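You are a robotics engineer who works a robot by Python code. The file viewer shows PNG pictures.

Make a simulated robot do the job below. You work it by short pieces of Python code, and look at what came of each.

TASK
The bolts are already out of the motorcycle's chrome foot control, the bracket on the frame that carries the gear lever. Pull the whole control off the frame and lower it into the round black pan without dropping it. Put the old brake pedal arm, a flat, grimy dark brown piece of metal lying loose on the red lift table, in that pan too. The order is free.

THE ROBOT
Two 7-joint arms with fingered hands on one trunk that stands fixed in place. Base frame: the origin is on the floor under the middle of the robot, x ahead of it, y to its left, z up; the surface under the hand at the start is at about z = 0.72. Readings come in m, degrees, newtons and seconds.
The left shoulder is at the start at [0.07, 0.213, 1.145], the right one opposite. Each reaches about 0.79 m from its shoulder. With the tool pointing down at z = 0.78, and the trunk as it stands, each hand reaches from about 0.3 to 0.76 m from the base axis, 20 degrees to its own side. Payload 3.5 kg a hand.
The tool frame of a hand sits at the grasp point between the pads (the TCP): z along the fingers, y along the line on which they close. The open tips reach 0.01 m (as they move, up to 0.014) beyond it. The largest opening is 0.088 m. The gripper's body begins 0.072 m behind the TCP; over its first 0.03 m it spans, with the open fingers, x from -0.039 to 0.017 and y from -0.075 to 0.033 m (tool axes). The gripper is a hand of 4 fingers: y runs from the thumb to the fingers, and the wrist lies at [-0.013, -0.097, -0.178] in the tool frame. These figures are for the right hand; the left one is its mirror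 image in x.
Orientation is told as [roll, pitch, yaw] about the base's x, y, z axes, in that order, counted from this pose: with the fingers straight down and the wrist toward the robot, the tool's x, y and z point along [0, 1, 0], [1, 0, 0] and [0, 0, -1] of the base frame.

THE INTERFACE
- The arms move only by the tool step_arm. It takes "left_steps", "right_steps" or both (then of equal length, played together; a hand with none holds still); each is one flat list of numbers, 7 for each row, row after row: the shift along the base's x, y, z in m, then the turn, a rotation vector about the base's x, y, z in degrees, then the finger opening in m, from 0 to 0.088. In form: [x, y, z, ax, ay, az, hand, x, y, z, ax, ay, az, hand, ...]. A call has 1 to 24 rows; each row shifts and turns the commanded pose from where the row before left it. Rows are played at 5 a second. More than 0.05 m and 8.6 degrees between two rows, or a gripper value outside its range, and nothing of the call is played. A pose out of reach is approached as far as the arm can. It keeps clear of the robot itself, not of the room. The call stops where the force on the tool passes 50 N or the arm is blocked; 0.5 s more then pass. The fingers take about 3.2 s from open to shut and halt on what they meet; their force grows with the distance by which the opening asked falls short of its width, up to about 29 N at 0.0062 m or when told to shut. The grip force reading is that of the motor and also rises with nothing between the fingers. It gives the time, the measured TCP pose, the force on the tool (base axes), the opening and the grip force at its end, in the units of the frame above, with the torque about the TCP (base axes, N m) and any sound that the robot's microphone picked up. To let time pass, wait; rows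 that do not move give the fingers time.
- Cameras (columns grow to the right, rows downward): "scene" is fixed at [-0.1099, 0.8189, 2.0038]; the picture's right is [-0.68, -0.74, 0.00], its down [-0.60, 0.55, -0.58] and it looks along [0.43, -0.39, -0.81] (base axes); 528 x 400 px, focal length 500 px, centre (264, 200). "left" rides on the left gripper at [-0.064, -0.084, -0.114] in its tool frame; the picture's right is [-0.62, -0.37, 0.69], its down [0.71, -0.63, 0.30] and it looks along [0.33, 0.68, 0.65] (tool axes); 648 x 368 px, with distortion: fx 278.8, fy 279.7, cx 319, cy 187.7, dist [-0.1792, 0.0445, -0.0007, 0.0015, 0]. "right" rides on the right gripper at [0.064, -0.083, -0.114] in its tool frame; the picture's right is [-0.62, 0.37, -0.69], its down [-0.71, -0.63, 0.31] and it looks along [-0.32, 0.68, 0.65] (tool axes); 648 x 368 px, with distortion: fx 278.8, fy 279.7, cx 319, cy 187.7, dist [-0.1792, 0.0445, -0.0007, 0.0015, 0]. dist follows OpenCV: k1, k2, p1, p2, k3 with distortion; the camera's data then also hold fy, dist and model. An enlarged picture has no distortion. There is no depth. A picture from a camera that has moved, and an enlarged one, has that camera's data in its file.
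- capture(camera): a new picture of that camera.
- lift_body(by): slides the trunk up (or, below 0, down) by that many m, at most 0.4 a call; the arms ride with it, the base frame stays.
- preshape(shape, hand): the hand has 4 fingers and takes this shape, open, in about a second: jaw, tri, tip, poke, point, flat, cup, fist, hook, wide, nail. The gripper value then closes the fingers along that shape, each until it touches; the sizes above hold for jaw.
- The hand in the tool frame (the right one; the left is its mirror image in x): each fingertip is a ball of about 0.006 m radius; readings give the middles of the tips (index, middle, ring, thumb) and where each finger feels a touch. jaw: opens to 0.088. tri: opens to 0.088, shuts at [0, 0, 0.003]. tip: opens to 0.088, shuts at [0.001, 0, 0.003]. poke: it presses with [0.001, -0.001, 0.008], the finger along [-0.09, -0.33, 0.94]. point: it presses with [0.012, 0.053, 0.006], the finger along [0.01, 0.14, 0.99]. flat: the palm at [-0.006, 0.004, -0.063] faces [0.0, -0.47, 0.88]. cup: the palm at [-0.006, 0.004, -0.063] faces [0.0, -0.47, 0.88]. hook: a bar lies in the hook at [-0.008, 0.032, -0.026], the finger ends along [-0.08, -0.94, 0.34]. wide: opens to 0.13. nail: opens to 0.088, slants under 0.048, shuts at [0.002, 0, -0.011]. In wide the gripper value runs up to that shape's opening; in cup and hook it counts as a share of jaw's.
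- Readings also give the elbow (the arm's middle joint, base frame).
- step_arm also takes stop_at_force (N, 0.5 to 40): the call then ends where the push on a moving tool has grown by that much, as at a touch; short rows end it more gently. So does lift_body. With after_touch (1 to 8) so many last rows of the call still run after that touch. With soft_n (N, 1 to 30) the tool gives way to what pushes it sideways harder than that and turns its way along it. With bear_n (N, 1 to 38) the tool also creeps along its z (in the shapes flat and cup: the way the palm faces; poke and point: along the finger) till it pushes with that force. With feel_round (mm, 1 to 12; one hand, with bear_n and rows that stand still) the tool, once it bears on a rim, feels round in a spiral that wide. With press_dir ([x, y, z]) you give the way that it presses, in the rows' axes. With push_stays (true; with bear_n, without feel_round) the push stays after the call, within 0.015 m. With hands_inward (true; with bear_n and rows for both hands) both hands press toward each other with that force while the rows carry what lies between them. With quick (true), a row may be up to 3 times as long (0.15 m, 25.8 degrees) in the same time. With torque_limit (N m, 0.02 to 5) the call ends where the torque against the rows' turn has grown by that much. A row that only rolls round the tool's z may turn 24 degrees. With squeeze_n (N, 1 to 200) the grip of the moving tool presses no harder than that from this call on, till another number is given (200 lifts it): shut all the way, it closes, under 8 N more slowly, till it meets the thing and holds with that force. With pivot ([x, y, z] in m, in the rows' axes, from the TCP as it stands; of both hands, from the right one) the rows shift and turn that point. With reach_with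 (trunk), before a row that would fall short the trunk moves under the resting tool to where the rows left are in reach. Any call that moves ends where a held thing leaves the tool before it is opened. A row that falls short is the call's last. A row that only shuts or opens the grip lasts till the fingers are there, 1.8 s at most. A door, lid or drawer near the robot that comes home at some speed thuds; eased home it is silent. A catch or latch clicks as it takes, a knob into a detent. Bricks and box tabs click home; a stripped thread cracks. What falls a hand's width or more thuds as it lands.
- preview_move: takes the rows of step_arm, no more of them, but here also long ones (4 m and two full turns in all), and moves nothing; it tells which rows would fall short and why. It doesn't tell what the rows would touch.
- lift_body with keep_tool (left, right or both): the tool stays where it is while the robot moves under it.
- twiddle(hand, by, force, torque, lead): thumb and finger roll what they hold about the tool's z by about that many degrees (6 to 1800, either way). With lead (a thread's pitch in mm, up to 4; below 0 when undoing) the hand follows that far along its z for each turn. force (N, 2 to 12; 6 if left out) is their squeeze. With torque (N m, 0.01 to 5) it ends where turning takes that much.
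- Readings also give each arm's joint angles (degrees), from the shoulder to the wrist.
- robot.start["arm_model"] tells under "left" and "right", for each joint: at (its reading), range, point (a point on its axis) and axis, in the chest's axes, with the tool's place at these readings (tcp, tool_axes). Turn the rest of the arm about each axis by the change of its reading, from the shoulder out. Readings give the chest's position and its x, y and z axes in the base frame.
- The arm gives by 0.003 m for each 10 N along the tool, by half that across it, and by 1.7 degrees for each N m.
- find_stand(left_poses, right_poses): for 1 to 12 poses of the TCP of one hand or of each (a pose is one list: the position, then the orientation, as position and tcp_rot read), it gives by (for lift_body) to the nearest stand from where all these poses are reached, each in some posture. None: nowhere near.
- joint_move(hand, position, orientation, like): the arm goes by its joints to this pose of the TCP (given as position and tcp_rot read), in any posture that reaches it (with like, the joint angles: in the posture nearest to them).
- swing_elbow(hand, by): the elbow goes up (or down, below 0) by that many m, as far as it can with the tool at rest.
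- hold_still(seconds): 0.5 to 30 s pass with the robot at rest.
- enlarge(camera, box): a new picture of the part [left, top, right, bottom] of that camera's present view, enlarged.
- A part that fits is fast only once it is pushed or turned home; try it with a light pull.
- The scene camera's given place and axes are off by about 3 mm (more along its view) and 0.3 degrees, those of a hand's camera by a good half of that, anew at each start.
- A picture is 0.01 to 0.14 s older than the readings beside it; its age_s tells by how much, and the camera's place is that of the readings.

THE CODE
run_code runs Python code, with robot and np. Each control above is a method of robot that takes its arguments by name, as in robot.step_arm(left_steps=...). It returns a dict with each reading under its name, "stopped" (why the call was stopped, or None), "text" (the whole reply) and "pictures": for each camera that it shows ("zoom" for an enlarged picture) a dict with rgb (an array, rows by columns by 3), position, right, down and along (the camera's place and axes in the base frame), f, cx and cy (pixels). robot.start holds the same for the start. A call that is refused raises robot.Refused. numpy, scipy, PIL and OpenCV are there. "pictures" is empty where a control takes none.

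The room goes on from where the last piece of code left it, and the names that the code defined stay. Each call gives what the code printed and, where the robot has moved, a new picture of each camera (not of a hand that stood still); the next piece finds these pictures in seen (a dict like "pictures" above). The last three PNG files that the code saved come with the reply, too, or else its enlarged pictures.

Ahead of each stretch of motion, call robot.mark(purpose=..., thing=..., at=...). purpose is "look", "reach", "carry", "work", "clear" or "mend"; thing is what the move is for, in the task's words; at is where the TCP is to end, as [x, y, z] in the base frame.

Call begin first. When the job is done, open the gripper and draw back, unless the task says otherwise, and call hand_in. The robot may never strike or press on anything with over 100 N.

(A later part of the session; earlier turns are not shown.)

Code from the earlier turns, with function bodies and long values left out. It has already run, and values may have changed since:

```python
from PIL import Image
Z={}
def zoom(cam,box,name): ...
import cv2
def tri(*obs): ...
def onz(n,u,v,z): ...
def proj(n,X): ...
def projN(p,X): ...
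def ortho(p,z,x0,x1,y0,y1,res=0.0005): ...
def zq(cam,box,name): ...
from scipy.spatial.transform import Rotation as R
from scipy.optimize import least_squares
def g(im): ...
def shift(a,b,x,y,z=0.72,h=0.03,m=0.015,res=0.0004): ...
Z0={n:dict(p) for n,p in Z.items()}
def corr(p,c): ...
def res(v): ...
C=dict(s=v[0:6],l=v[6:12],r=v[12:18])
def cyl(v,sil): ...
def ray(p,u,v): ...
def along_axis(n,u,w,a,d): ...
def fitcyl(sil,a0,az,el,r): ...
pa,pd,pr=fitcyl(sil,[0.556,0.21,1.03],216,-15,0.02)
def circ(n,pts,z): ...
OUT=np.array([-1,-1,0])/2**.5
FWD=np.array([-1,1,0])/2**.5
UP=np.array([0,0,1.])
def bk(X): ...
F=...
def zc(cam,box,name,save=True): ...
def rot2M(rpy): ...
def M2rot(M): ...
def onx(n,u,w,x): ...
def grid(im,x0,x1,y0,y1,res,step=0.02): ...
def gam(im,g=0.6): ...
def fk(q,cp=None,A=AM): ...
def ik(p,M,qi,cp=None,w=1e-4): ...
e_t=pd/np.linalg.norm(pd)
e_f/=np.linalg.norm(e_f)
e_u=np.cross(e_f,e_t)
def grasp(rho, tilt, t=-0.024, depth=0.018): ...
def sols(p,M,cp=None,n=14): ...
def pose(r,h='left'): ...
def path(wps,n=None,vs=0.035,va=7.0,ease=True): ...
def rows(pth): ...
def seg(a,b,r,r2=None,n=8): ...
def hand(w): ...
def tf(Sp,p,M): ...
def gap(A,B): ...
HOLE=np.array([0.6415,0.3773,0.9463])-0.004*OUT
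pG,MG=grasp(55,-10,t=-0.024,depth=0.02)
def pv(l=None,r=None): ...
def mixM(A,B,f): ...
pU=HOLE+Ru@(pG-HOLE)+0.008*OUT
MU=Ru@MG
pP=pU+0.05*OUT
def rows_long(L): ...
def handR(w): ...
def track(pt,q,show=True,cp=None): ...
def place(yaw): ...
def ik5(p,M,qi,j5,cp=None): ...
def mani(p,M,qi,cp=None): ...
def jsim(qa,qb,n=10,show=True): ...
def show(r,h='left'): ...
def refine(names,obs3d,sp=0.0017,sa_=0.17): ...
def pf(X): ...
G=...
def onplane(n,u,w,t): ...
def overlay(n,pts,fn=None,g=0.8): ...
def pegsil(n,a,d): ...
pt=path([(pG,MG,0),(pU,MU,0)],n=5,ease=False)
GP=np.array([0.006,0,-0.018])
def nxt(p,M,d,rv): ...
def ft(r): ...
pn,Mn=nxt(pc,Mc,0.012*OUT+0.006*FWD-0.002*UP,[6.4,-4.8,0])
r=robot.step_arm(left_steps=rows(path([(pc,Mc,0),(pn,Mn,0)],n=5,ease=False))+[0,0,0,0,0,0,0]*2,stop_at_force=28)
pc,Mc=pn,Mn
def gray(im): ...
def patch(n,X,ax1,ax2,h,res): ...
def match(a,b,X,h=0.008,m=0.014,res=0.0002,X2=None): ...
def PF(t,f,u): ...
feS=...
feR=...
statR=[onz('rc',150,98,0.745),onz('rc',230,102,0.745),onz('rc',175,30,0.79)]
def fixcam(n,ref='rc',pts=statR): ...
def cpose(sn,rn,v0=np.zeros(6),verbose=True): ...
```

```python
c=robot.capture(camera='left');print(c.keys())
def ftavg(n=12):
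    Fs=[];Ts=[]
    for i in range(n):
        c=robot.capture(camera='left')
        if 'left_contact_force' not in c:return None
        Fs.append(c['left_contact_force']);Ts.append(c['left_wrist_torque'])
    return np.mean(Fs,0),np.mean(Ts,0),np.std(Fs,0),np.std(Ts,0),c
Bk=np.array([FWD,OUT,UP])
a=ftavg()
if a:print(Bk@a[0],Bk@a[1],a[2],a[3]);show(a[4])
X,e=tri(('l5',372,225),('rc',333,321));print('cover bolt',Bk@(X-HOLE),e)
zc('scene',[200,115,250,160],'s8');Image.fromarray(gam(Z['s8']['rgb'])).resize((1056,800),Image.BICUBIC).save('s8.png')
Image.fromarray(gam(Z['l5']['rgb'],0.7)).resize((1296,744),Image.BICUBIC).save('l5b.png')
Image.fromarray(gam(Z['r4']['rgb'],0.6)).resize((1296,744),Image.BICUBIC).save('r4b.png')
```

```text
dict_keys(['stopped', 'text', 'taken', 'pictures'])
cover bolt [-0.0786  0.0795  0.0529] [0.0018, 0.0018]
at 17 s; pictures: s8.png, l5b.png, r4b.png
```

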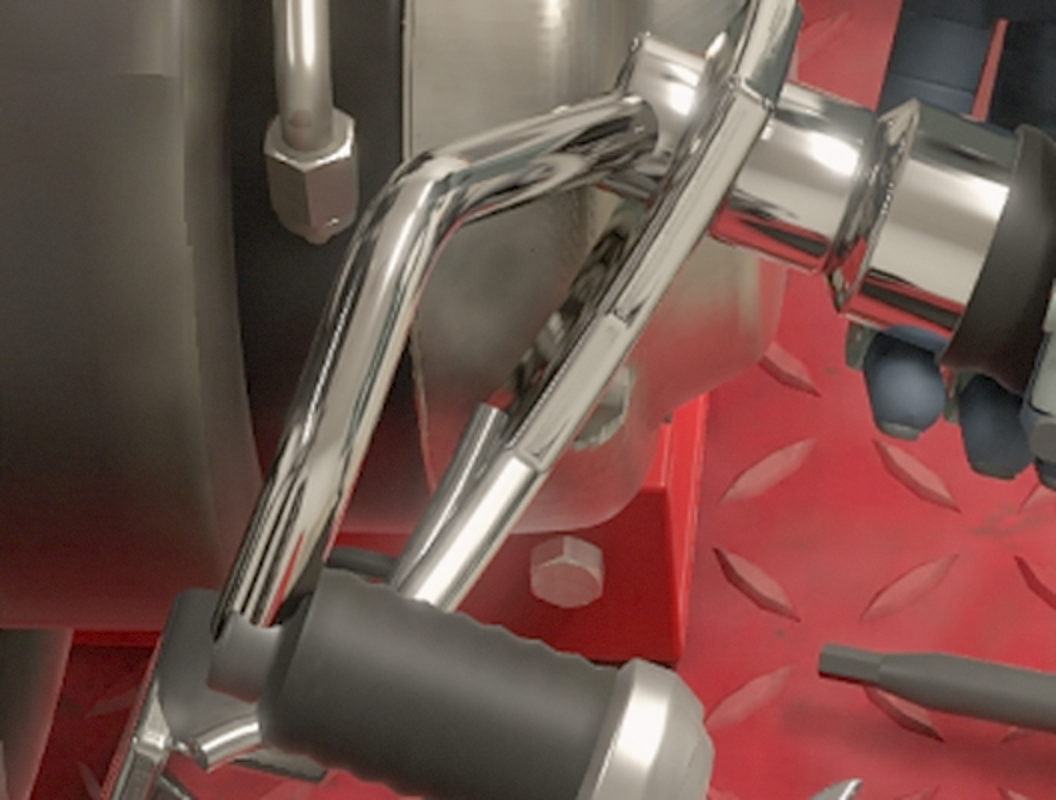

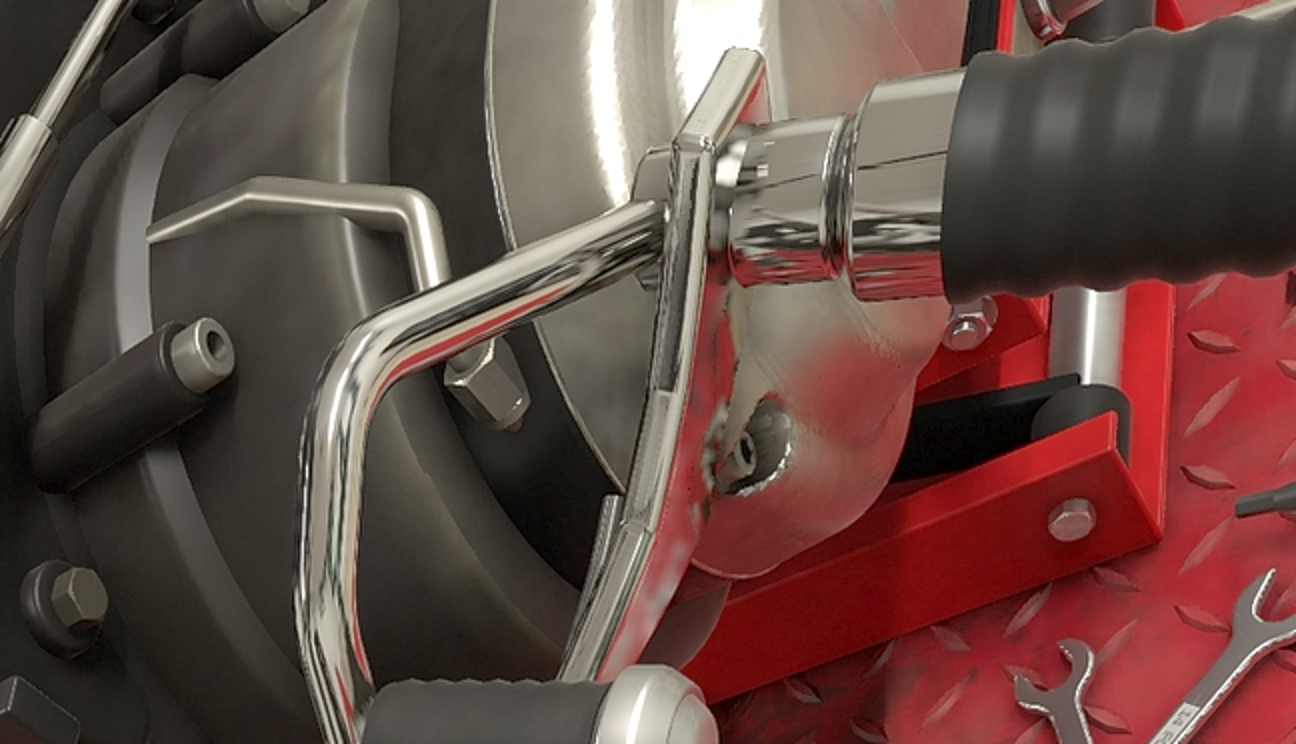

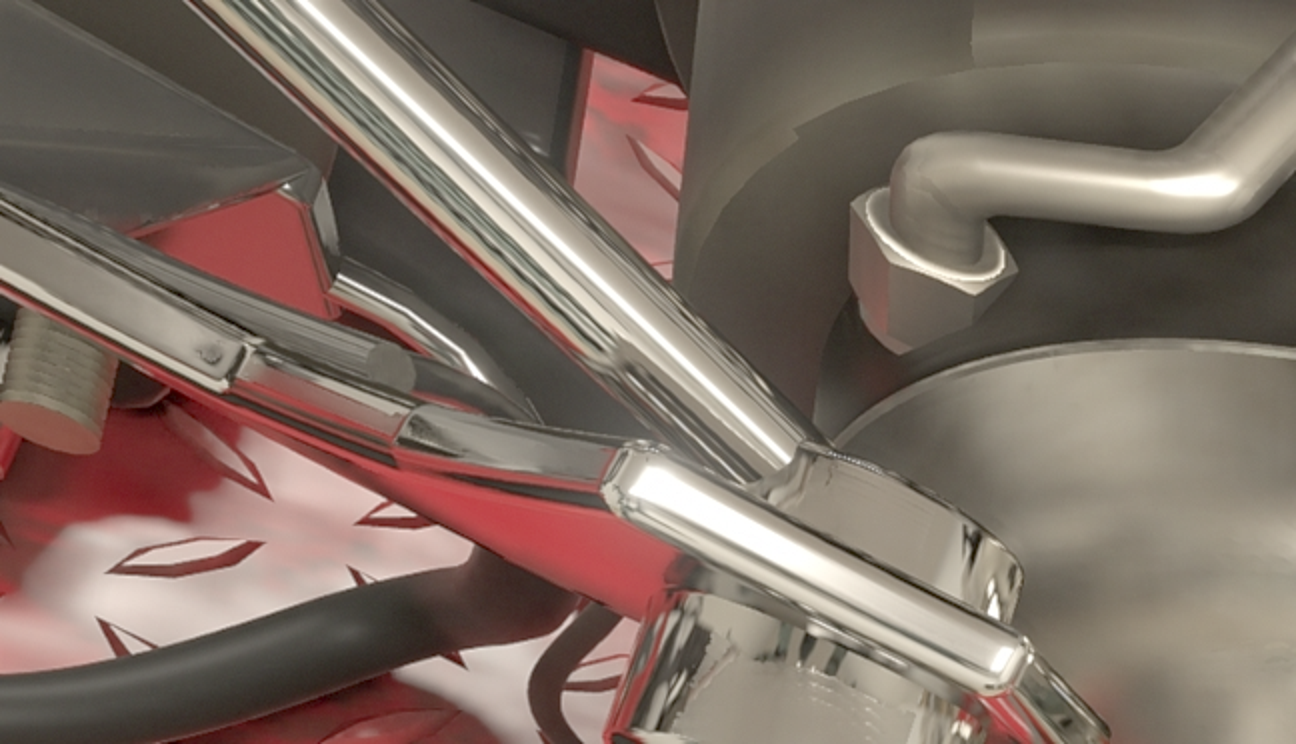

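```python
def moment(r,hole=HOLE):
    f=np.array(r.get('left_mean force',r['left_contact_force']));t=np.array(r['left_wrist_torque']);p=np.array(r['left_position'])
    print('hand moment about hole',(Bk@(np.cross(p-hole,-f)-t)).round(2),'pos err mm',(Bk@(p-pc)*1000).round(1))
r=robot.hold_still(seconds=0.6);show(r);ft(r);moment(r)
Image.fromarray(gam(Z['lb']['rgb'],0.6)).resize((1296,744),Image.BICUBIC).save('lbb.png')
Image.fromarray(gam(Z['l4']['rgb'],0.55)).resize((1296,744),Image.BICUBIC).save('l4b.png')
```

```text
t 17.2 stopped None
  left_position [0.563, 0.2351, 1.0301]
  left_tcp_rot [27.1, 50.6, -22.6]
  left_contact_force [11.1, 15.5, -15.6]
  left_mean force [11.49, 14.97, -15.23]
  left_wrist_torque [-0.15, 0.25, 0.22]
  left_width 0.0146
  left_grasp_force 28.7
  left_shape jaw
  left_fingertips [[-0.0025, 0.0116, 0.0021], [0.009, 0.0048, 0.003], [0.0239, 0.0084, -0.0001], [0.0027, -0.0117, 0.0007]]
  left_touch [[-0.0037, 0.0202, -0.0158], [0.0082, 0.0176, -0.0106], [0.0246, 0.0182, -0.0178], [0.002, -0.0159, -0.0174]]
  left_joint angles [125.7, -13.7, 2.6, 57.7, 46.3, -65.8, -71.8]
  left_elbow [0.319, 0.1425, 1.2885]
  chest position [0.0092, 0.0049, 1.1454]
F fwd/out/up [  2.46 -18.71 -15.23] T [ 0.28 -0.07  0.22]
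hand moment about hole [ 0.59  0.55 -0.67] pos err mm [ 3.4 -7.8 -7.5]
at 17 s; pictures: scene, lbb.png, l4b.png
```

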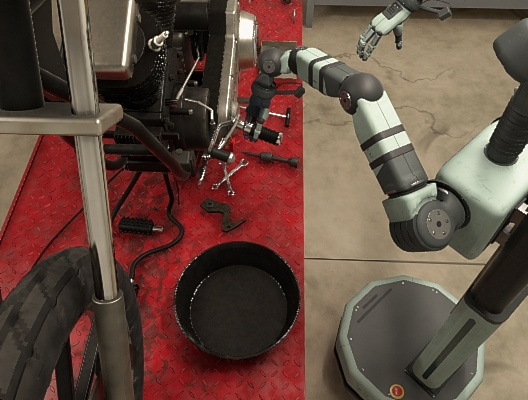

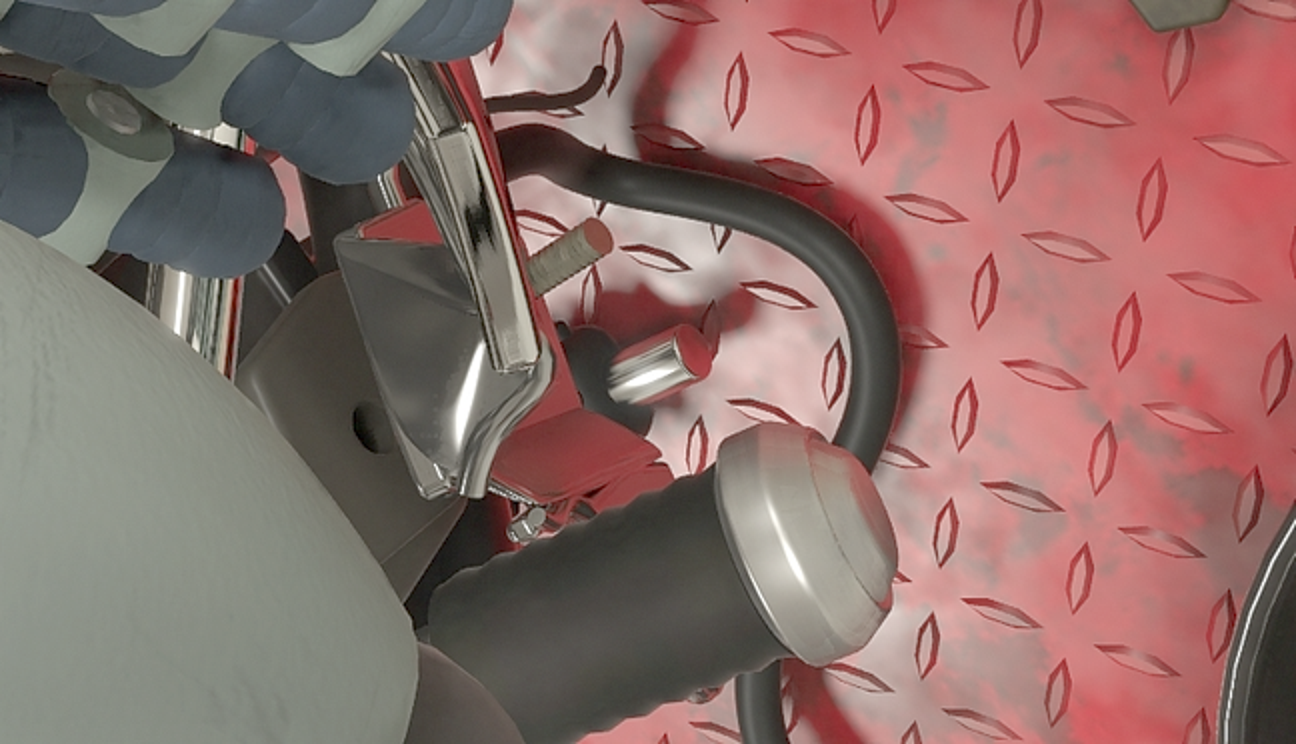

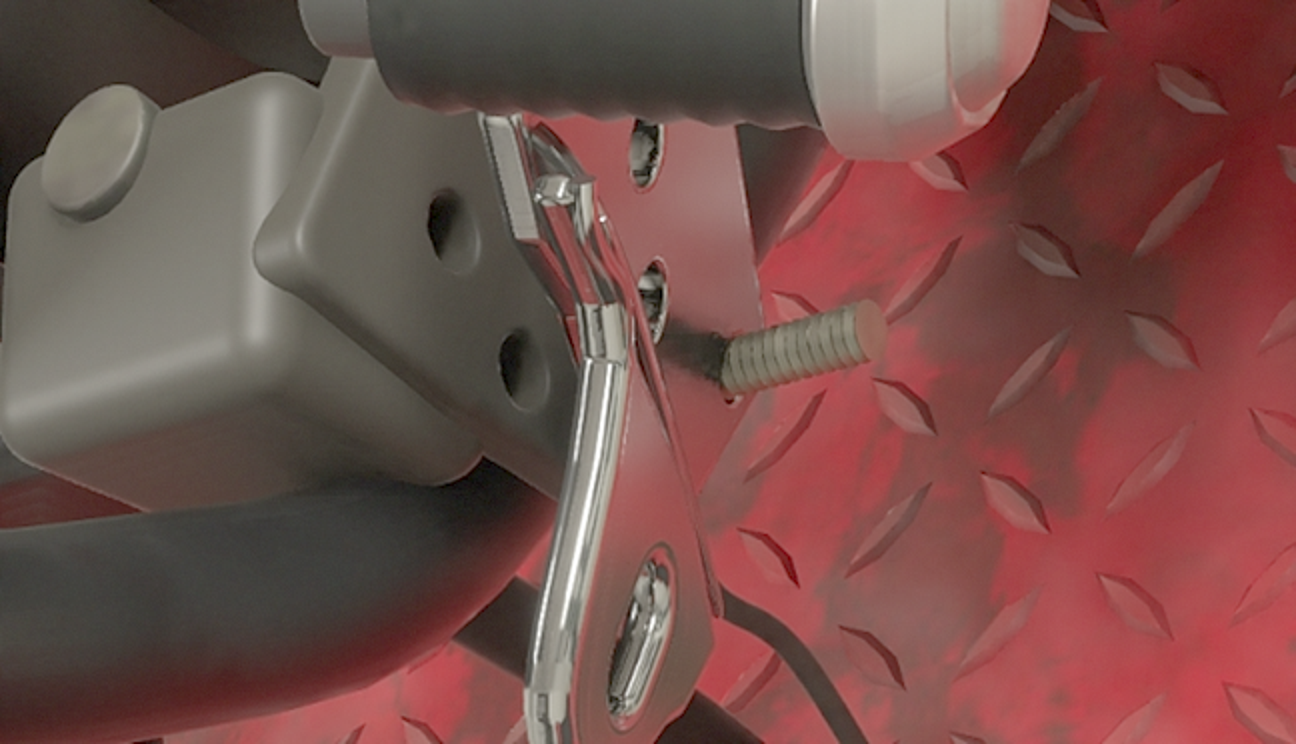

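```python
k=[5]
def work(d,rv,n=5,saf=20):
    global pc,Mc,r
    pn,Mn=nxt(pc,Mc,np.array(d)@Bk/1000,np.array(rv)@Bk)
    r=robot.step_arm(left_steps=rows(path([(pc,Mc,0),(pn,Mn,0)],n=n,ease=False))+[0,0,0,0,0,0,0]*2,stop_at_force=saf);pc,Mc=pn,Mn
    show(r);ft(r);moment(r)
    a,b='sg%d'%k[0],'rg%d'%k[0];k[0]+=1
    zc('scene',[190,90,310,195],a);zc('right',[285,50,380,145],b);fixcam(b)
    return a,b
a,b=work([-2.5,5,2.5],[6,0,2]);vv=cpose(a,b)
```

```text
t 18.9 stopped None
  left_position [0.562, 0.2343, 1.0308]
  left_tcp_rot [18.8, 52.3, -26.1]
  left_contact_force [13.1, 24.3, -19.8]
  left_mean force [11.99, 23.68, -19.66]
  left_wrist_torque [0.0, 0.06, 0.35]
  left_width 0.0142
  left_grasp_force 29.1
  left_shape jaw
  left_fingertips [[-0.0028, 0.0129, 0.0013], [0.009, 0.0048, 0.003], [0.0227, 0.0067, -0.0009], [0.0034, -0.0098, -0.0001]]
  left_touch [[-0.0045, 0.021, -0.0151], [0.0077, 0.0185, -0.0106], [0.0242, 0.0167, -0.0173], [0.0021, -0.0129, -0.012]]
  left_joint angles [122.7, -13.4, -1.0, 51.7, 44.2, -74.9, -71.7]
  left_elbow [0.3282, 0.1462, 1.2748]
  left joints allow a turn about the tool's z of [0.0, -30.0]
  chest position [0.0095, 0.0072, 1.1451]
F fwd/out/up [  8.27 -25.22 -19.66] T [ 0.04 -0.04  0.35]
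hand moment about hole [ 1.    0.23 -0.15] pos err mm [  6.2 -13.3  -9.6]
sg5 hole shift mm [-0.6 -0.2 -0.6] rot deg [0.57 0.66 0.6 ]
   [('shift', 0.98, 0.1), ('ear', 0.95, 0.1), ('pegend', 0.98, 0.0), ('head', 0.93, 0.1), ('bend', 0.91, 0.1), ('ca', 0.87, 0.0), ('shift', 0.97, 0.3), ('slot', 0.94, 0.3), ('hole2', 0.93, 0.1), ('pegend', 0.91, 0.2), ('ca', 0.96, 0.2)]
at 19 s; pictures: scene, left, sg5.png, rg5.png
```

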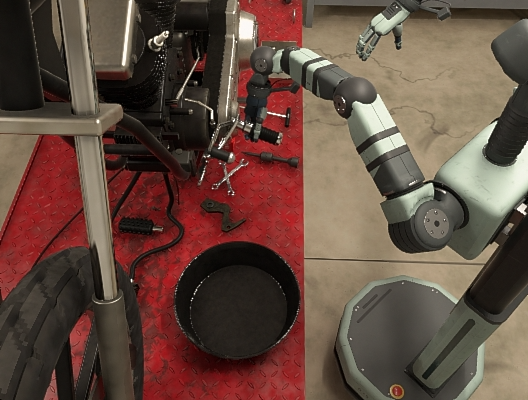

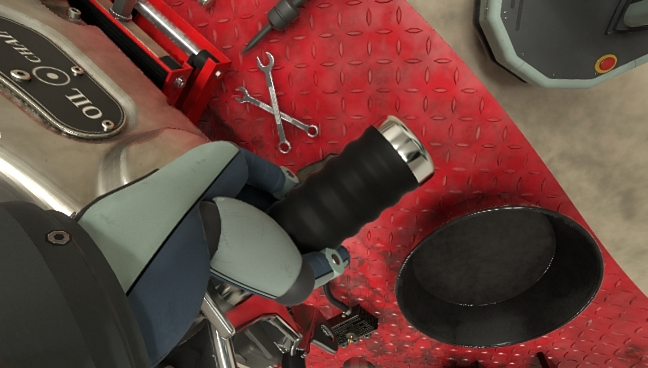

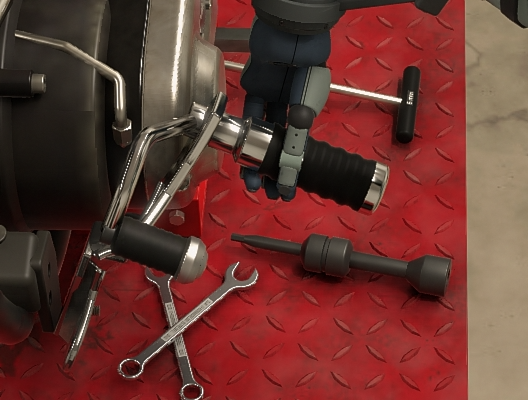

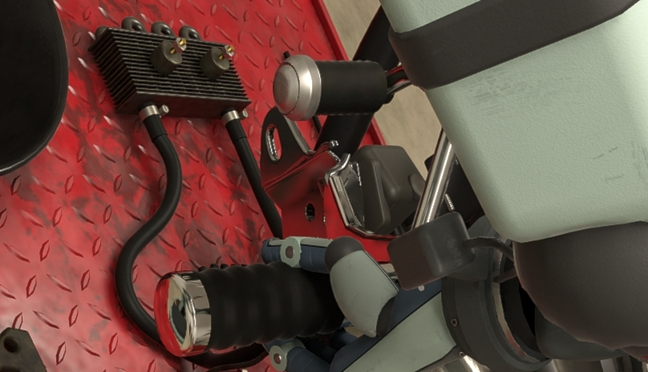

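```python
for a in [(('r4',170,142),('s6',255,108)),(('r4',268,210),('s6',318,120)),(('r4',170,142),('lb',197,101)),(('r4',170,142),('s6',285,113)),(('r4',157,85),('lb',168,120),('s6',243,33)),(('r4',165,155),('lb',211,101)),(('lb',214,247),('rc2',358,142),('s6',232,100)),(('lb',330,224),('rc2',218,180),('l4',358,305)),(('lb',291,204),('rc2',244,209),('l4',351,248))]:
    X,e=tri(*a);print(a,Bk@(X-HOLE),pf(X),e)
Image.fromarray(np.hstack([gam(Z[n]['rgb'][70:380,20:250],0.55) for n in ['sg','sg3','sg5']])).resize((1725,775),Image.BICUBIC).save('cmp.png')
zc('scene',[185,140,230,185],'s9');Image.fromarray(gam(Z['s9']['rgb'],0.45)).resize((1056,800),Image.BICUBIC).save('s9.png')
zc('left',[270,290,370,368],'ld');Image.fromarray(gam(Z['ld']['rgb'],0.55)).resize((1296,744),Image.BICUBIC).save('ld.png')
```

```text
(('r4', 170, 142), ('s6', 255, 108)) [-0.0238  0.026   0.0366] [-0.1245  0.0627 -0.0959] [0.0049, 0.0049]
(('r4', 268, 210), ('s6', 318, 120)) [-0.0361  0.0374  0.0261] [-0.1122  0.0487 -0.1027] [0.0129, 0.0129]
(('r4', 170, 142), ('lb', 197, 101)) [-0.0242  0.0124  0.0275] [-0.1341  0.0646 -0.1091] [0.0002, 0.0002]
(('r4', 170, 142), ('s6', 285, 113)) [-0.0229  0.0329  0.0398] [-0.119   0.0625 -0.0906] [0.0085, 0.0085]
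(('r4', 157, 85), ('lb', 168, 120), ('s6', 243, 33)) [-0.0255  0.0279  0.0638] [-0.1321  0.0607 -0.0699] [0.0013, 0.0015, 0.0004]
(('r4', 165, 155), ('lb', 211, 101)) [-0.0213  0.0053  0.0128] [-0.1352  0.0686 -0.1251] [0.0003, 0.0003]
(('lb', 214, 247), ('rc2', 358, 142), ('s6', 232, 100)) [0.0153 0.03   0.0817] [-0.1299  0.1006 -0.05  ] [0.0025, 0.0023, 0.0015]
(('lb', 330, 224), ('rc2', 218, 180), ('l4', 358, 305)) [0.0412 0.0132 0.0054] [-0.1157  0.129  -0.126 ] [0.0018, 0.0015, 0.0011]
(('lb', 291, 204), ('rc2', 244, 209), ('l4', 351, 248)) [0.026  0.0091 0.0092] [-0.1232  0.1147 -0.1247] [0.0032, 0.0019, 0.0016]
at 19 s; pictures: cmp.png, s9.png, ld.png
```

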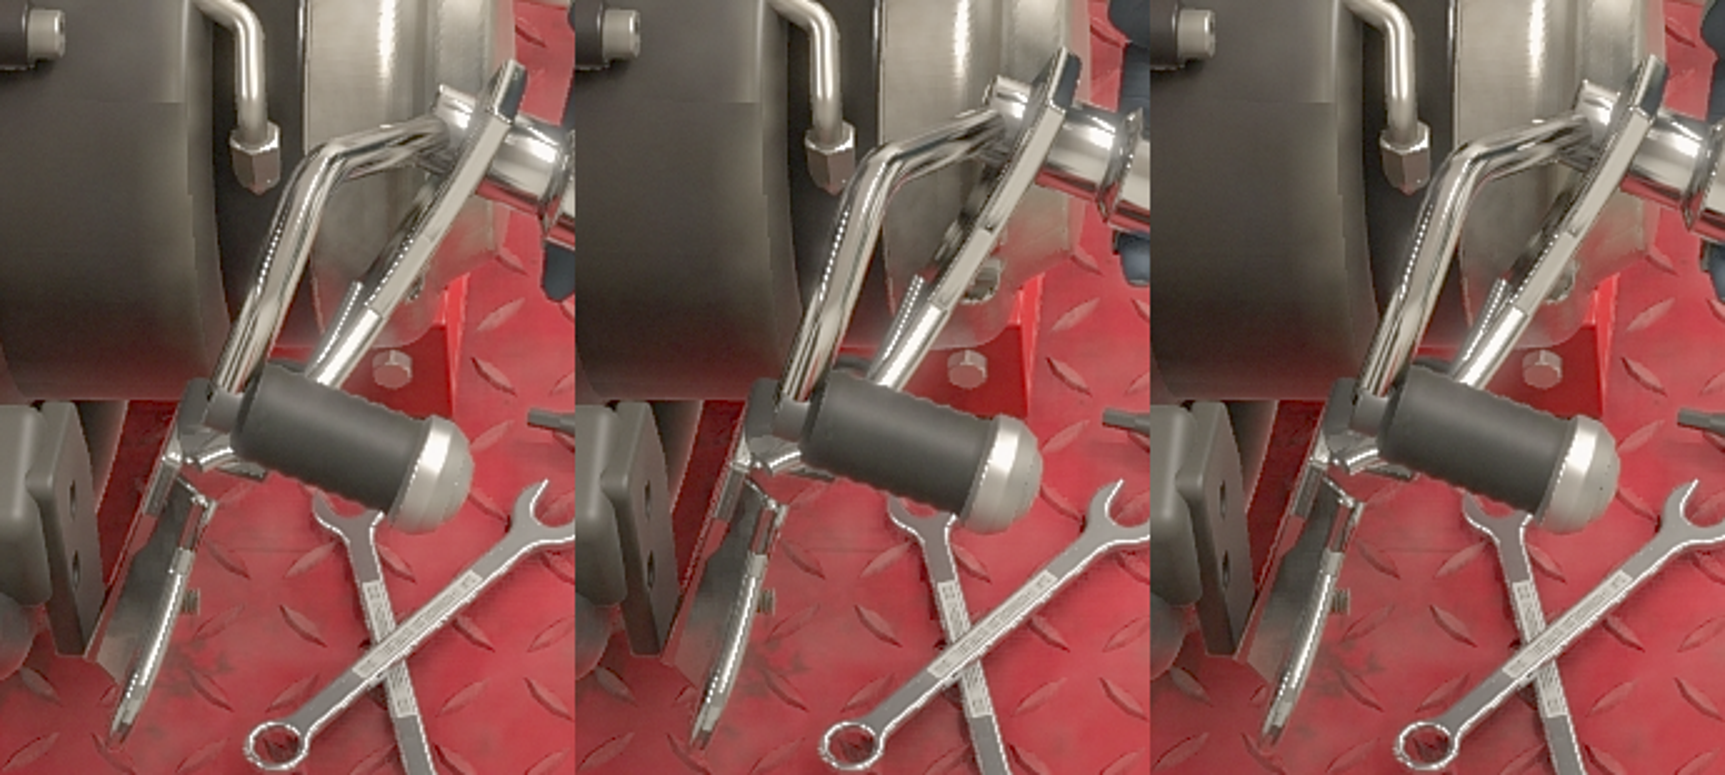

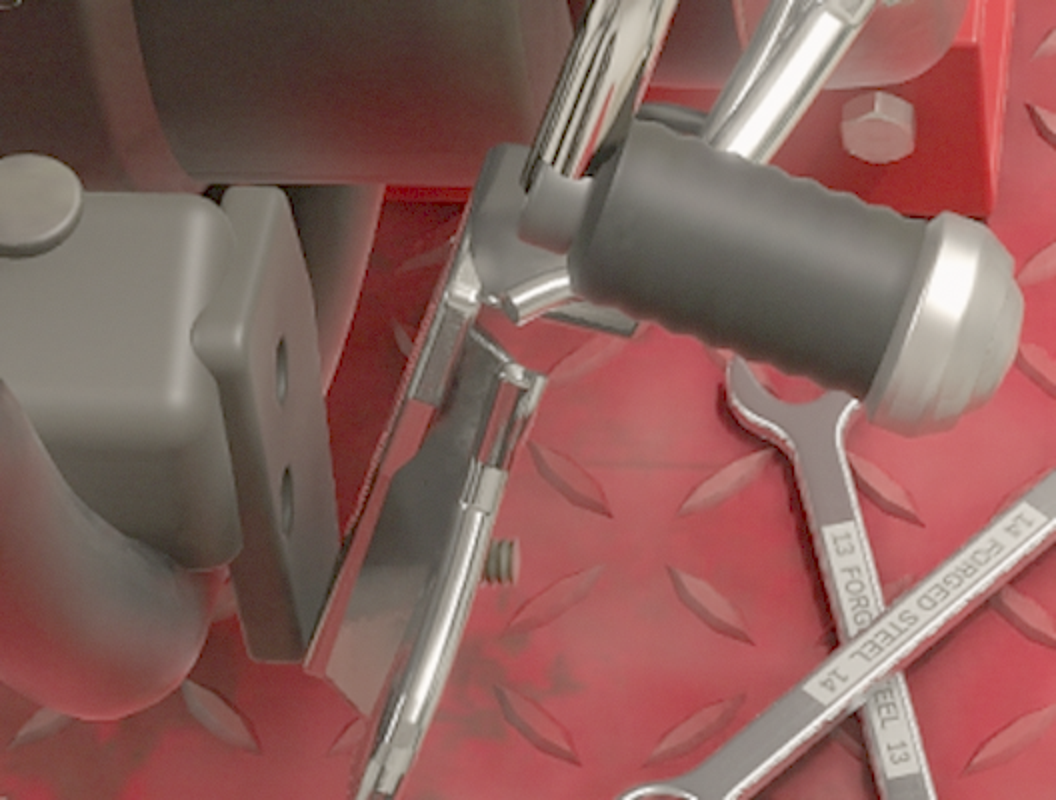

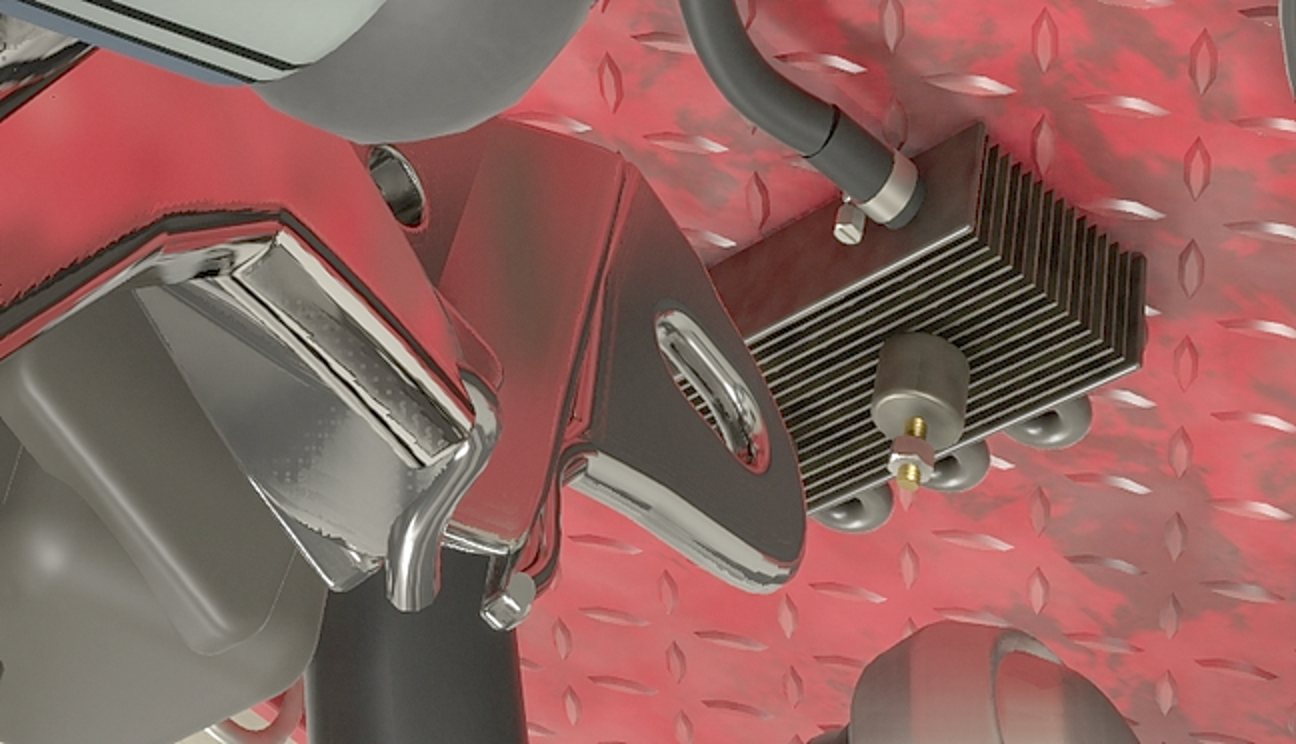

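```python
def curve_tri(nA,ptsA,nB,ptsB):
    ptsB=np.array(ptsB,float);dense=np.vstack([np.linspace(ptsB[i],ptsB[i+1],40) for i in range(len(ptsB)-1)]);out=[]
    for a in ptsA:
        res_=[tri((nA,*a),(nB,*b)) for b in dense];i=int(np.argmin([x[1][0] for x in res_]));out.append(res_[i][0]);print(a,dense[i].round(0),Bk@(res_[i][0]-HOLE),pf(res_[i][0]),res_[i][1])
    return np.array(out)
print('arm lower edge')
AE=curve_tri('r4',[(320,309),(280,290),(240,267),(200,244),(160,224)],'l5',[(366,120),(366,145),(367,180),(362,220),(353,260),(342,290),(322,330),(310,372)])
print('cover seam')
CS=curve_tri('r4',[(420,220),(450,193),(490,177),(540,170),(600,171),(640,175)],'l5',[(247,0),(244,40),(247,90),(260,140),(280,190),(308,243),(345,282)])
def onout(n,u,w,o_):
    o,d=ray(n,u,w);return o+d*(o_-(o-HOLE)@OUT)/(d@OUT)
print('seam OUT from scene',Bk@(onz('s8',203,30,1.04)-HOLE),Bk@(onz('s8',210,210,1.0)-HOLE))
print('cover front from scene',Bk@(onz('s8',270,265,1.0)-HOLE),Bk@(onz('s8',320,245,1.0)-HOLE))
zc('left',[200,260,280,330],'le');Image.fromarray(gam(Z['le']['rgb'],0.55)).resize((1296,744),Image.BICUBIC).save('le.png')
Image.fromarray(gam(Z['r2']['rgb'],0.7)).resize((1296,744),Image.BICUBIC).save('r2b.png')
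Image.fromarray(gam(Z['la']['rgb'],0.7)).resize((1296,744),Image.BICUBIC).save('lab.png')
```

```text
arm lower edge
(320, 309) [365. 196.] [-0.058   0.0954  0.0878] [-0.0826  0.0177 -0.0266] [0.0, 0.0]
(280, 290) [367. 170.] [-0.0535  0.1043  0.1023] [-0.0784  0.0207 -0.0097] [0.0, 0.0]
(240, 267) [366. 145.] [-0.0495  0.1115  0.1155] [-0.0756  0.0234  0.0054] [0.0, 0.0]
(200, 244) [366. 120.] [-0.0459  0.1182  0.1274] [-0.0729  0.0258  0.019 ] [0.0, 0.0]
(160, 224) [323. 329.] [-0.0298  0.0621  0.0574] [-0.0988  0.0509 -0.0646] [0.0, 0.0]
cover seam
(420, 220) [294. 216.] [-0.0716  0.058   0.0835] [-0.1179  0.0104 -0.0438] [0.0001, 0.0001]
(450, 193) [279. 187.] [-0.0765  0.0579  0.096 ] [-0.123   0.0055 -0.0323] [0.0, 0.0]
(490, 177) [268. 159.] [-0.0831  0.0577  0.1059] [-0.1275 -0.0009 -0.0235] [0.0, 0.0]
(540, 170) [258. 134.] [-0.0914  0.0563  0.1127] [-0.1324 -0.0089 -0.018 ] [0.0, 0.0]
(600, 171) [251. 107.] [-0.1019  0.0546  0.118 ] [-0.1374 -0.019  -0.0141] [0.0, 0.0]
(640, 175) [247.  91.] [-0.1093  0.0529  0.1201] [-0.1408 -0.026  -0.0131] [0.0, 0.0]
seam OUT from scene [-0.1082  0.0557  0.0937] [-0.0717  0.0583  0.0537]
cover front from scene [-0.0502  0.0785  0.0537] [-0.0589  0.0929  0.0537]
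at 19 s; pictures: le.png, r2b.png, lab.png
```

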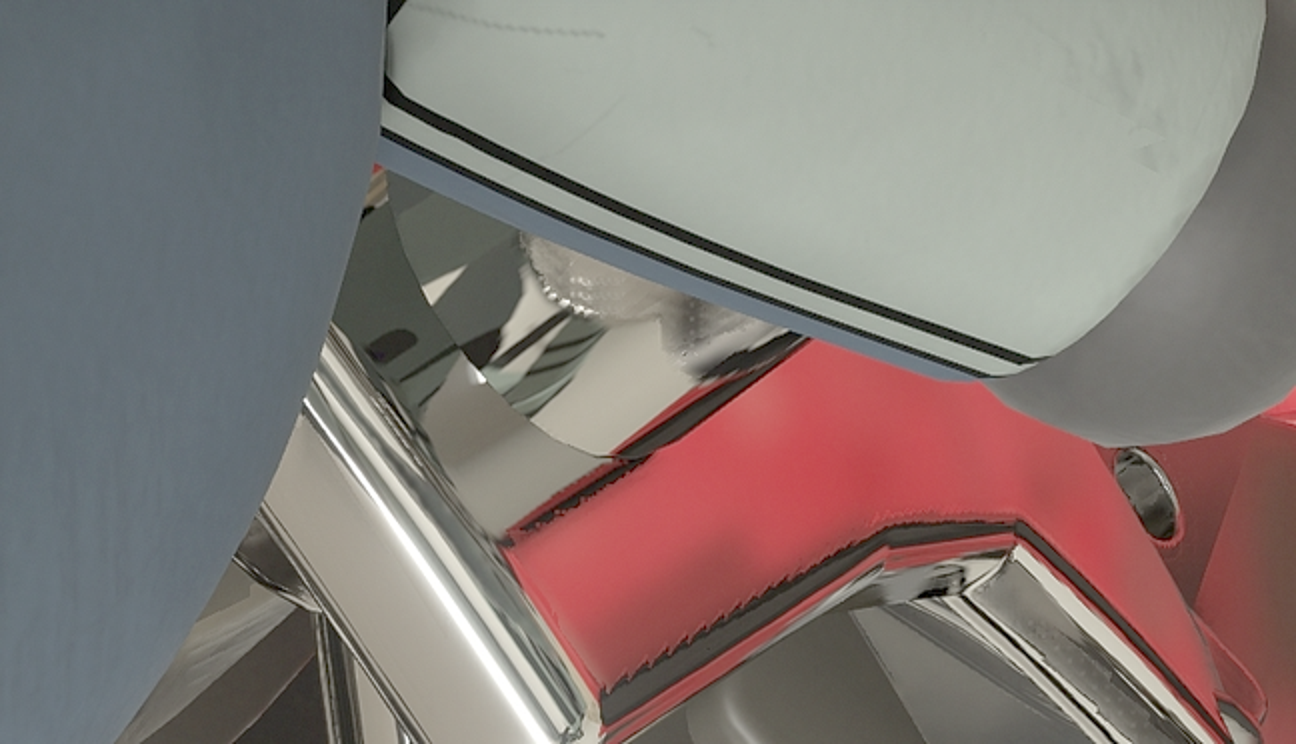

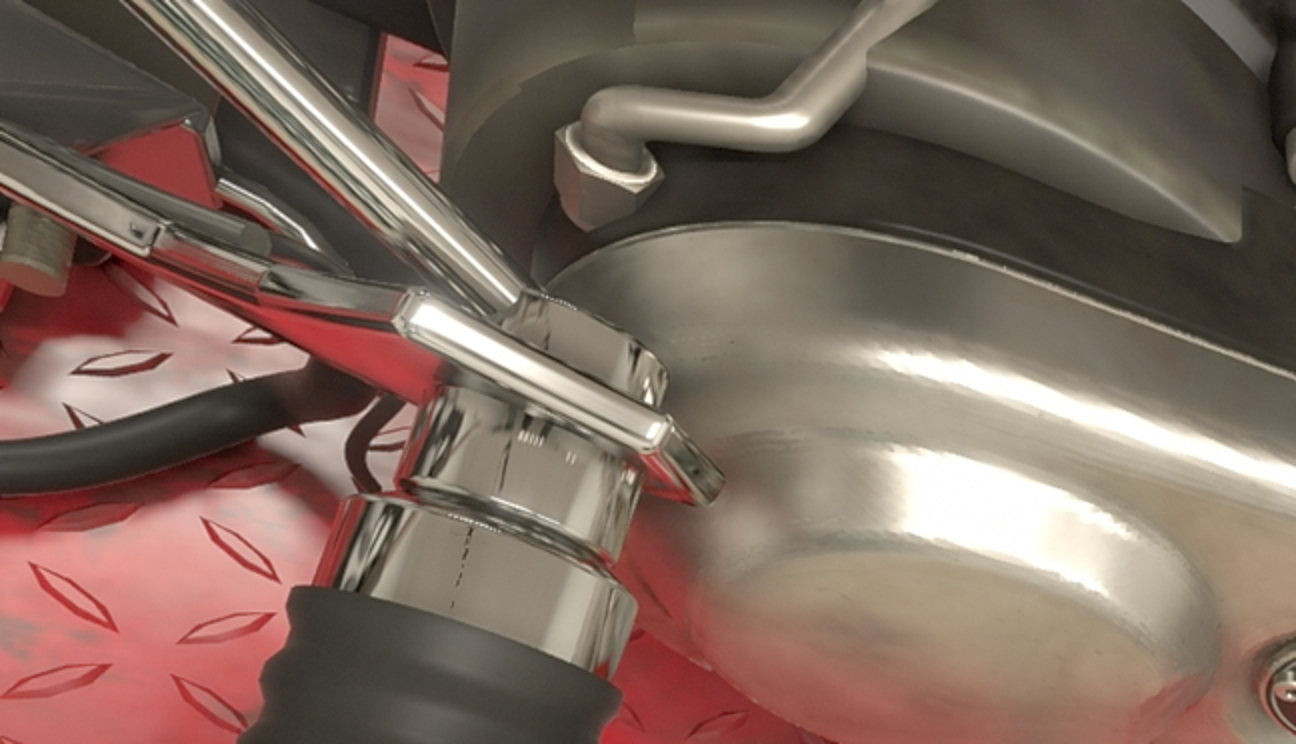

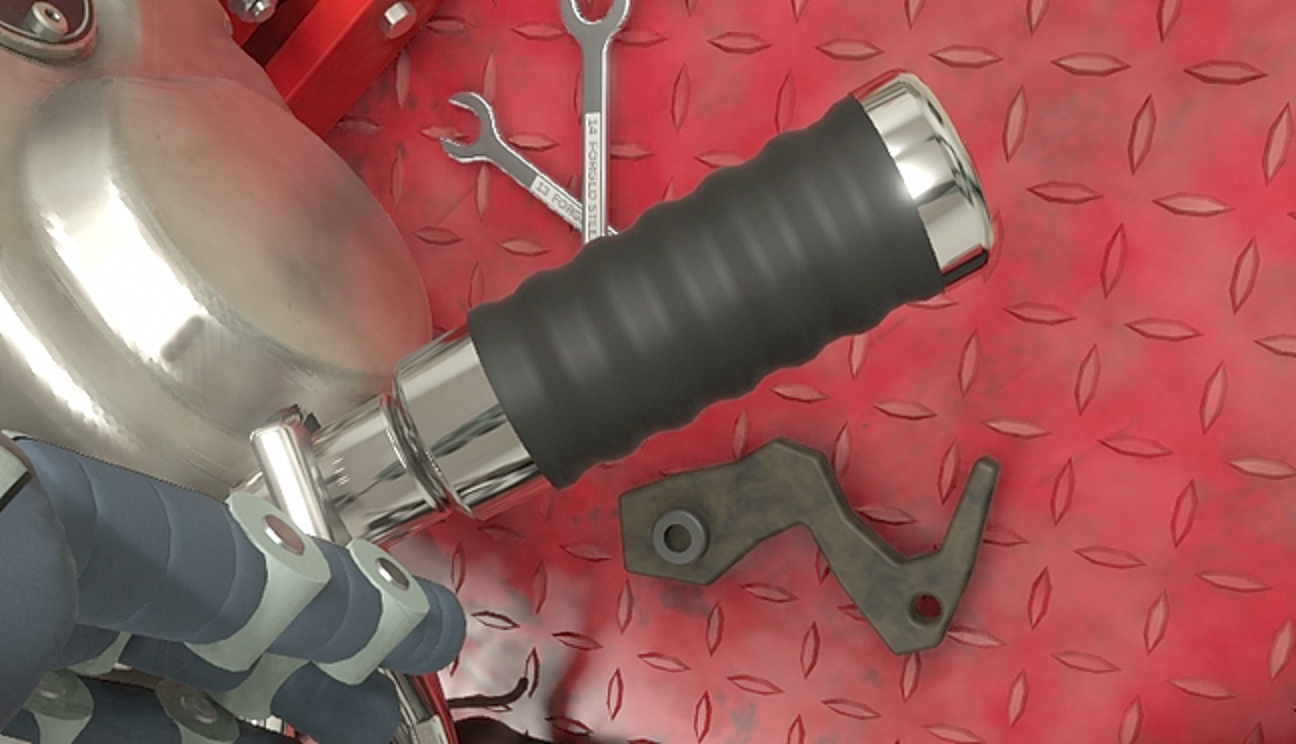

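```python
a,b=work([6,-4,8],[0,3,-1],n=6,saf=15);vv=cpose(a,b)
```

```text
t 20.7 stopped None
  left_position [0.5605, 0.2389, 1.0377]
  left_tcp_rot [17.0, 50.0, -28.6]
  left_contact_force [10.2, 21.1, -23.5]
  left_mean force [11.27, 21.41, -23.65]
  left_wrist_torque [0.03, 0.27, 0.39]
  left_width 0.0142
  left_grasp_force 29.5
  left_shape jaw
  left_fingertips [[-0.0028, 0.0129, 0.0013], [0.009, 0.0048, 0.003], [0.0227, 0.0067, -0.0009], [0.0034, -0.0098, -0.0001]]
  left_touch [[-0.0034, 0.0215, -0.0148], [0.0079, 0.0179, -0.0104], [0.0245, 0.0179, -0.0177], [0.0021, -0.0117, -0.0106]]
  left_joint angles [126.3, -10.4, 3.3, 55.9, 44.8, -70.7, -72.5]
  left_elbow [0.3197, 0.1565, 1.2904]
  left joints allow a turn about the tool's z of [10.0, -40.0]
  chest position [0.0106, 0.0065, 1.1463]
F fwd/out/up [  7.17 -23.11 -23.65] T [ 0.17 -0.21  0.39]
hand moment about hole [ 1.48  0.52 -0.19] pos err mm [  5.  -11.2 -10. ]
sg6 hole shift mm [-0.4 -0.  -0.8] rot deg [2.02 2.93 0.28]
   [('shift', 0.95, 0.1), ('ear', 0.86, 0.6), ('pegend', 0.91, 0.2), ('head', 0.86, 0.2), ('bend', 0.64, 0.7), ('ca', 0.8, 0.0), ('shift', 0.94, 0.2), ('slot', 0.91, 0.4), ('hole2', 0.69, 0.2), ('pegend', 0.74, 0.3), ('ca', 0.8, 0.2)]
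at 21 s; pictures: scene, left, sg6.png, rg6.png
```

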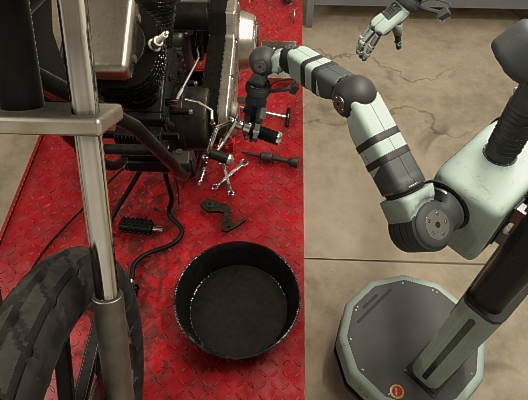

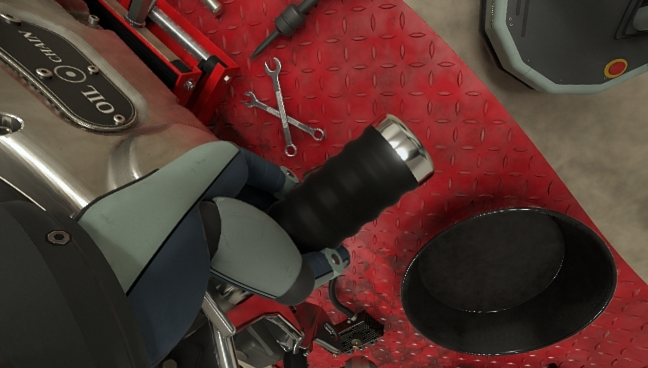

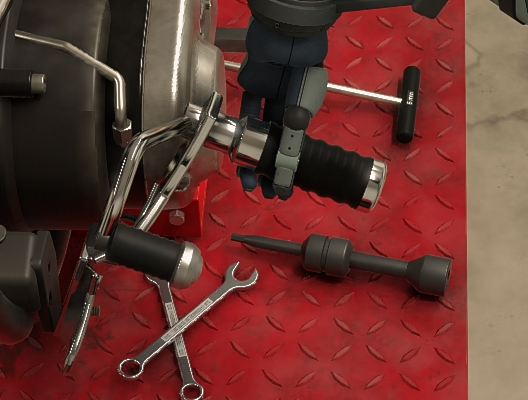

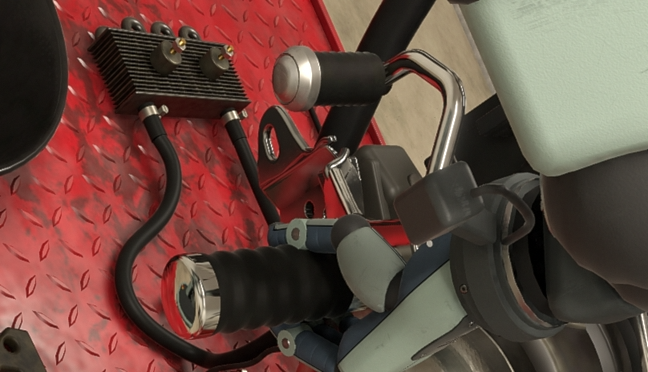

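```python
a,b=work([2,-8,13],[2,3,1],n=7,saf=12);vv=cpose(a,b,np.r_[0,0,0,np.radians([5,5,1])@Bk])
```

```text
t 22.6 stopped None
  left_position [0.5641, 0.2465, 1.0471]
  left_tcp_rot [12.4, 48.0, -31.3]
  left_contact_force [7.9, 19.9, -24.1]
  left_mean force [8.21, 19.3, -24.86]
  left_wrist_torque [-0.08, 0.32, 0.35]
  left_width 0.0142
  left_grasp_force 29.0
  left_shape jaw
  left_fingertips [[-0.0028, 0.0129, 0.0013], [0.009, 0.0048, 0.003], [0.0221, 0.0081, 0.0001], [0.0033, -0.0109, -0.001]]
  left_touch [[-0.0039, 0.0205, -0.0154], [0.0075, 0.018, -0.0116], [0.0249, 0.0186, -0.0175], [0.0019, -0.0128, -0.0122]]
  left_joint angles [126.9, -8.0, 3.2, 53.9, 43.3, -73.4, -73.0]
  left_elbow [0.3188, 0.1689, 1.2989]
  left joints allow a turn about the tool's z of [10.0, -50.0]
  chest position [0.0102, 0.0063, 1.1463]
F fwd/out/up [  7.84 -19.45 -24.86] T [ 0.28 -0.17  0.35]
hand moment about hole [1.52 0.32 0.1 ] pos err mm [  6.6 -11.8 -13.1]
sg7 hole shift mm [ 0.6  1.  -1.7] rot deg [5.64 5.26 1.7 ]
   [('shift', 0.92, 1.0), ('ear', 0.81, 2.0), ('pegend', 0.81, 0.5), ('head', 0.61, 0.5), ('bend', 0.8, 1.5), ('ca', 0.73, 0.5), ('shift', 0.89, 0.5), ('slot', 0.79, 0.8), ('ca', 0.63, 0.5)]
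at 23 s; pictures: scene, left, sg7.png, rg7.png
```

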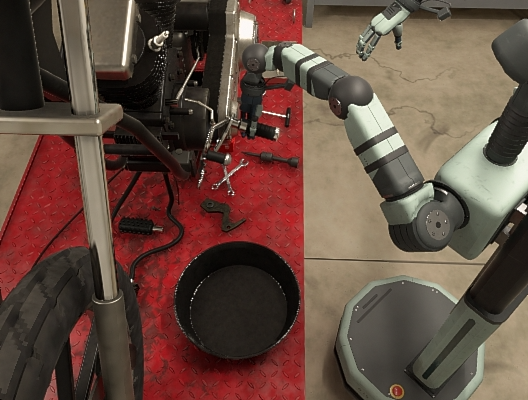

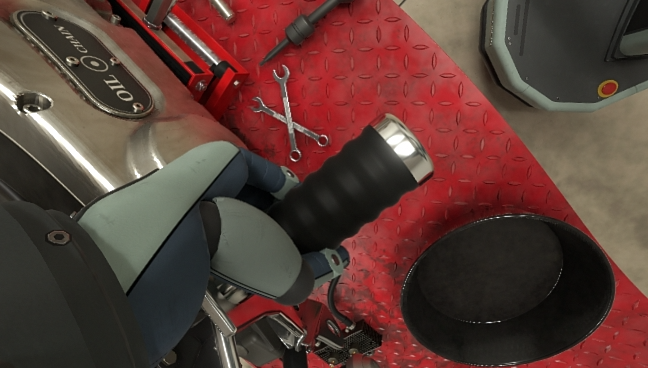

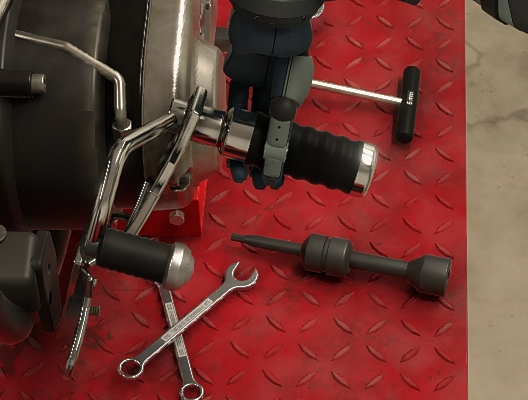

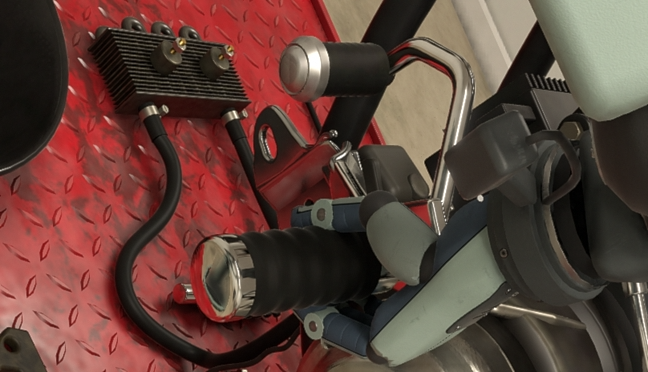

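```python
def gt(r):
    p,M=pose(r);f=np.array(r.get('left_mean force',r['left_contact_force']));t=np.array(r['left_wrist_torque'])
    tg=t-np.cross(M@GP,f);print('T about grip (bike)',(Bk@tg).round(2),'(tool)',(M.T@tg).round(2))
a,b=work([4,-9,-5],[-6,-6,7],n=8,saf=15);gt(r);vv=cpose(a,b,vv)
```

```text
t 24.8 stopped None
  left_position [0.5643, 0.2446, 1.0481]
  left_tcp_rot [23.7, 51.0, -16.9]
  left_contact_force [1.8, 5.3, -14.7]
  left_mean force [2.57, 5.4, -14.86]
  left_wrist_torque [-0.26, 0.34, -0.08]
  left_width 0.0149
  left_grasp_force 29.2
  left_shape jaw
  left_fingertips [[-0.0041, 0.011, 0.0014], [0.0089, 0.0052, 0.0013], [0.023, 0.0088, -0.0003], [0.0039, -0.0093, -0.001]]
  left_touch [[-0.0051, 0.0183, -0.0171], [0.0082, 0.0195, -0.0138], [0.0252, 0.0204, -0.0205], [0.0036, -0.0135, -0.0164]]
  left_joint angles [121.7, -13.5, -6.2, 48.0, 43.5, -78.1, -68.4]
  left_elbow [0.332, 0.1496, 1.2717]
  left joints allow a turn about the tool's z of [0.0, -30.0]
  chest position [0.0072, 0.002, 1.1456]
F fwd/out/up [  2.    -5.64 -14.86] T [ 0.42 -0.06 -0.08]
hand moment about hole [1.27 0.44 0.16] pos err mm [ 0.4 -1.9 -7.9]
T about grip (bike) [ 0.28  0.12 -0.17] (tool) [-0.12 -0.06  0.32]
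sg8 hole shift mm [ 1.4  0.6 -1. ] rot deg [5.14 5.84 3.68]
   [('shift', 0.92, 1.3), ('ear', 0.8, 0.5), ('pegend', 0.8, 0.3), ('bend', 0.82, 1.8), ('ca', 0.76, 0.3), ('shift', 0.88, 0.3), ('slot', 0.75, 1.5)]
at 25 s; pictures: scene, left, sg8.png, rg8.png
```

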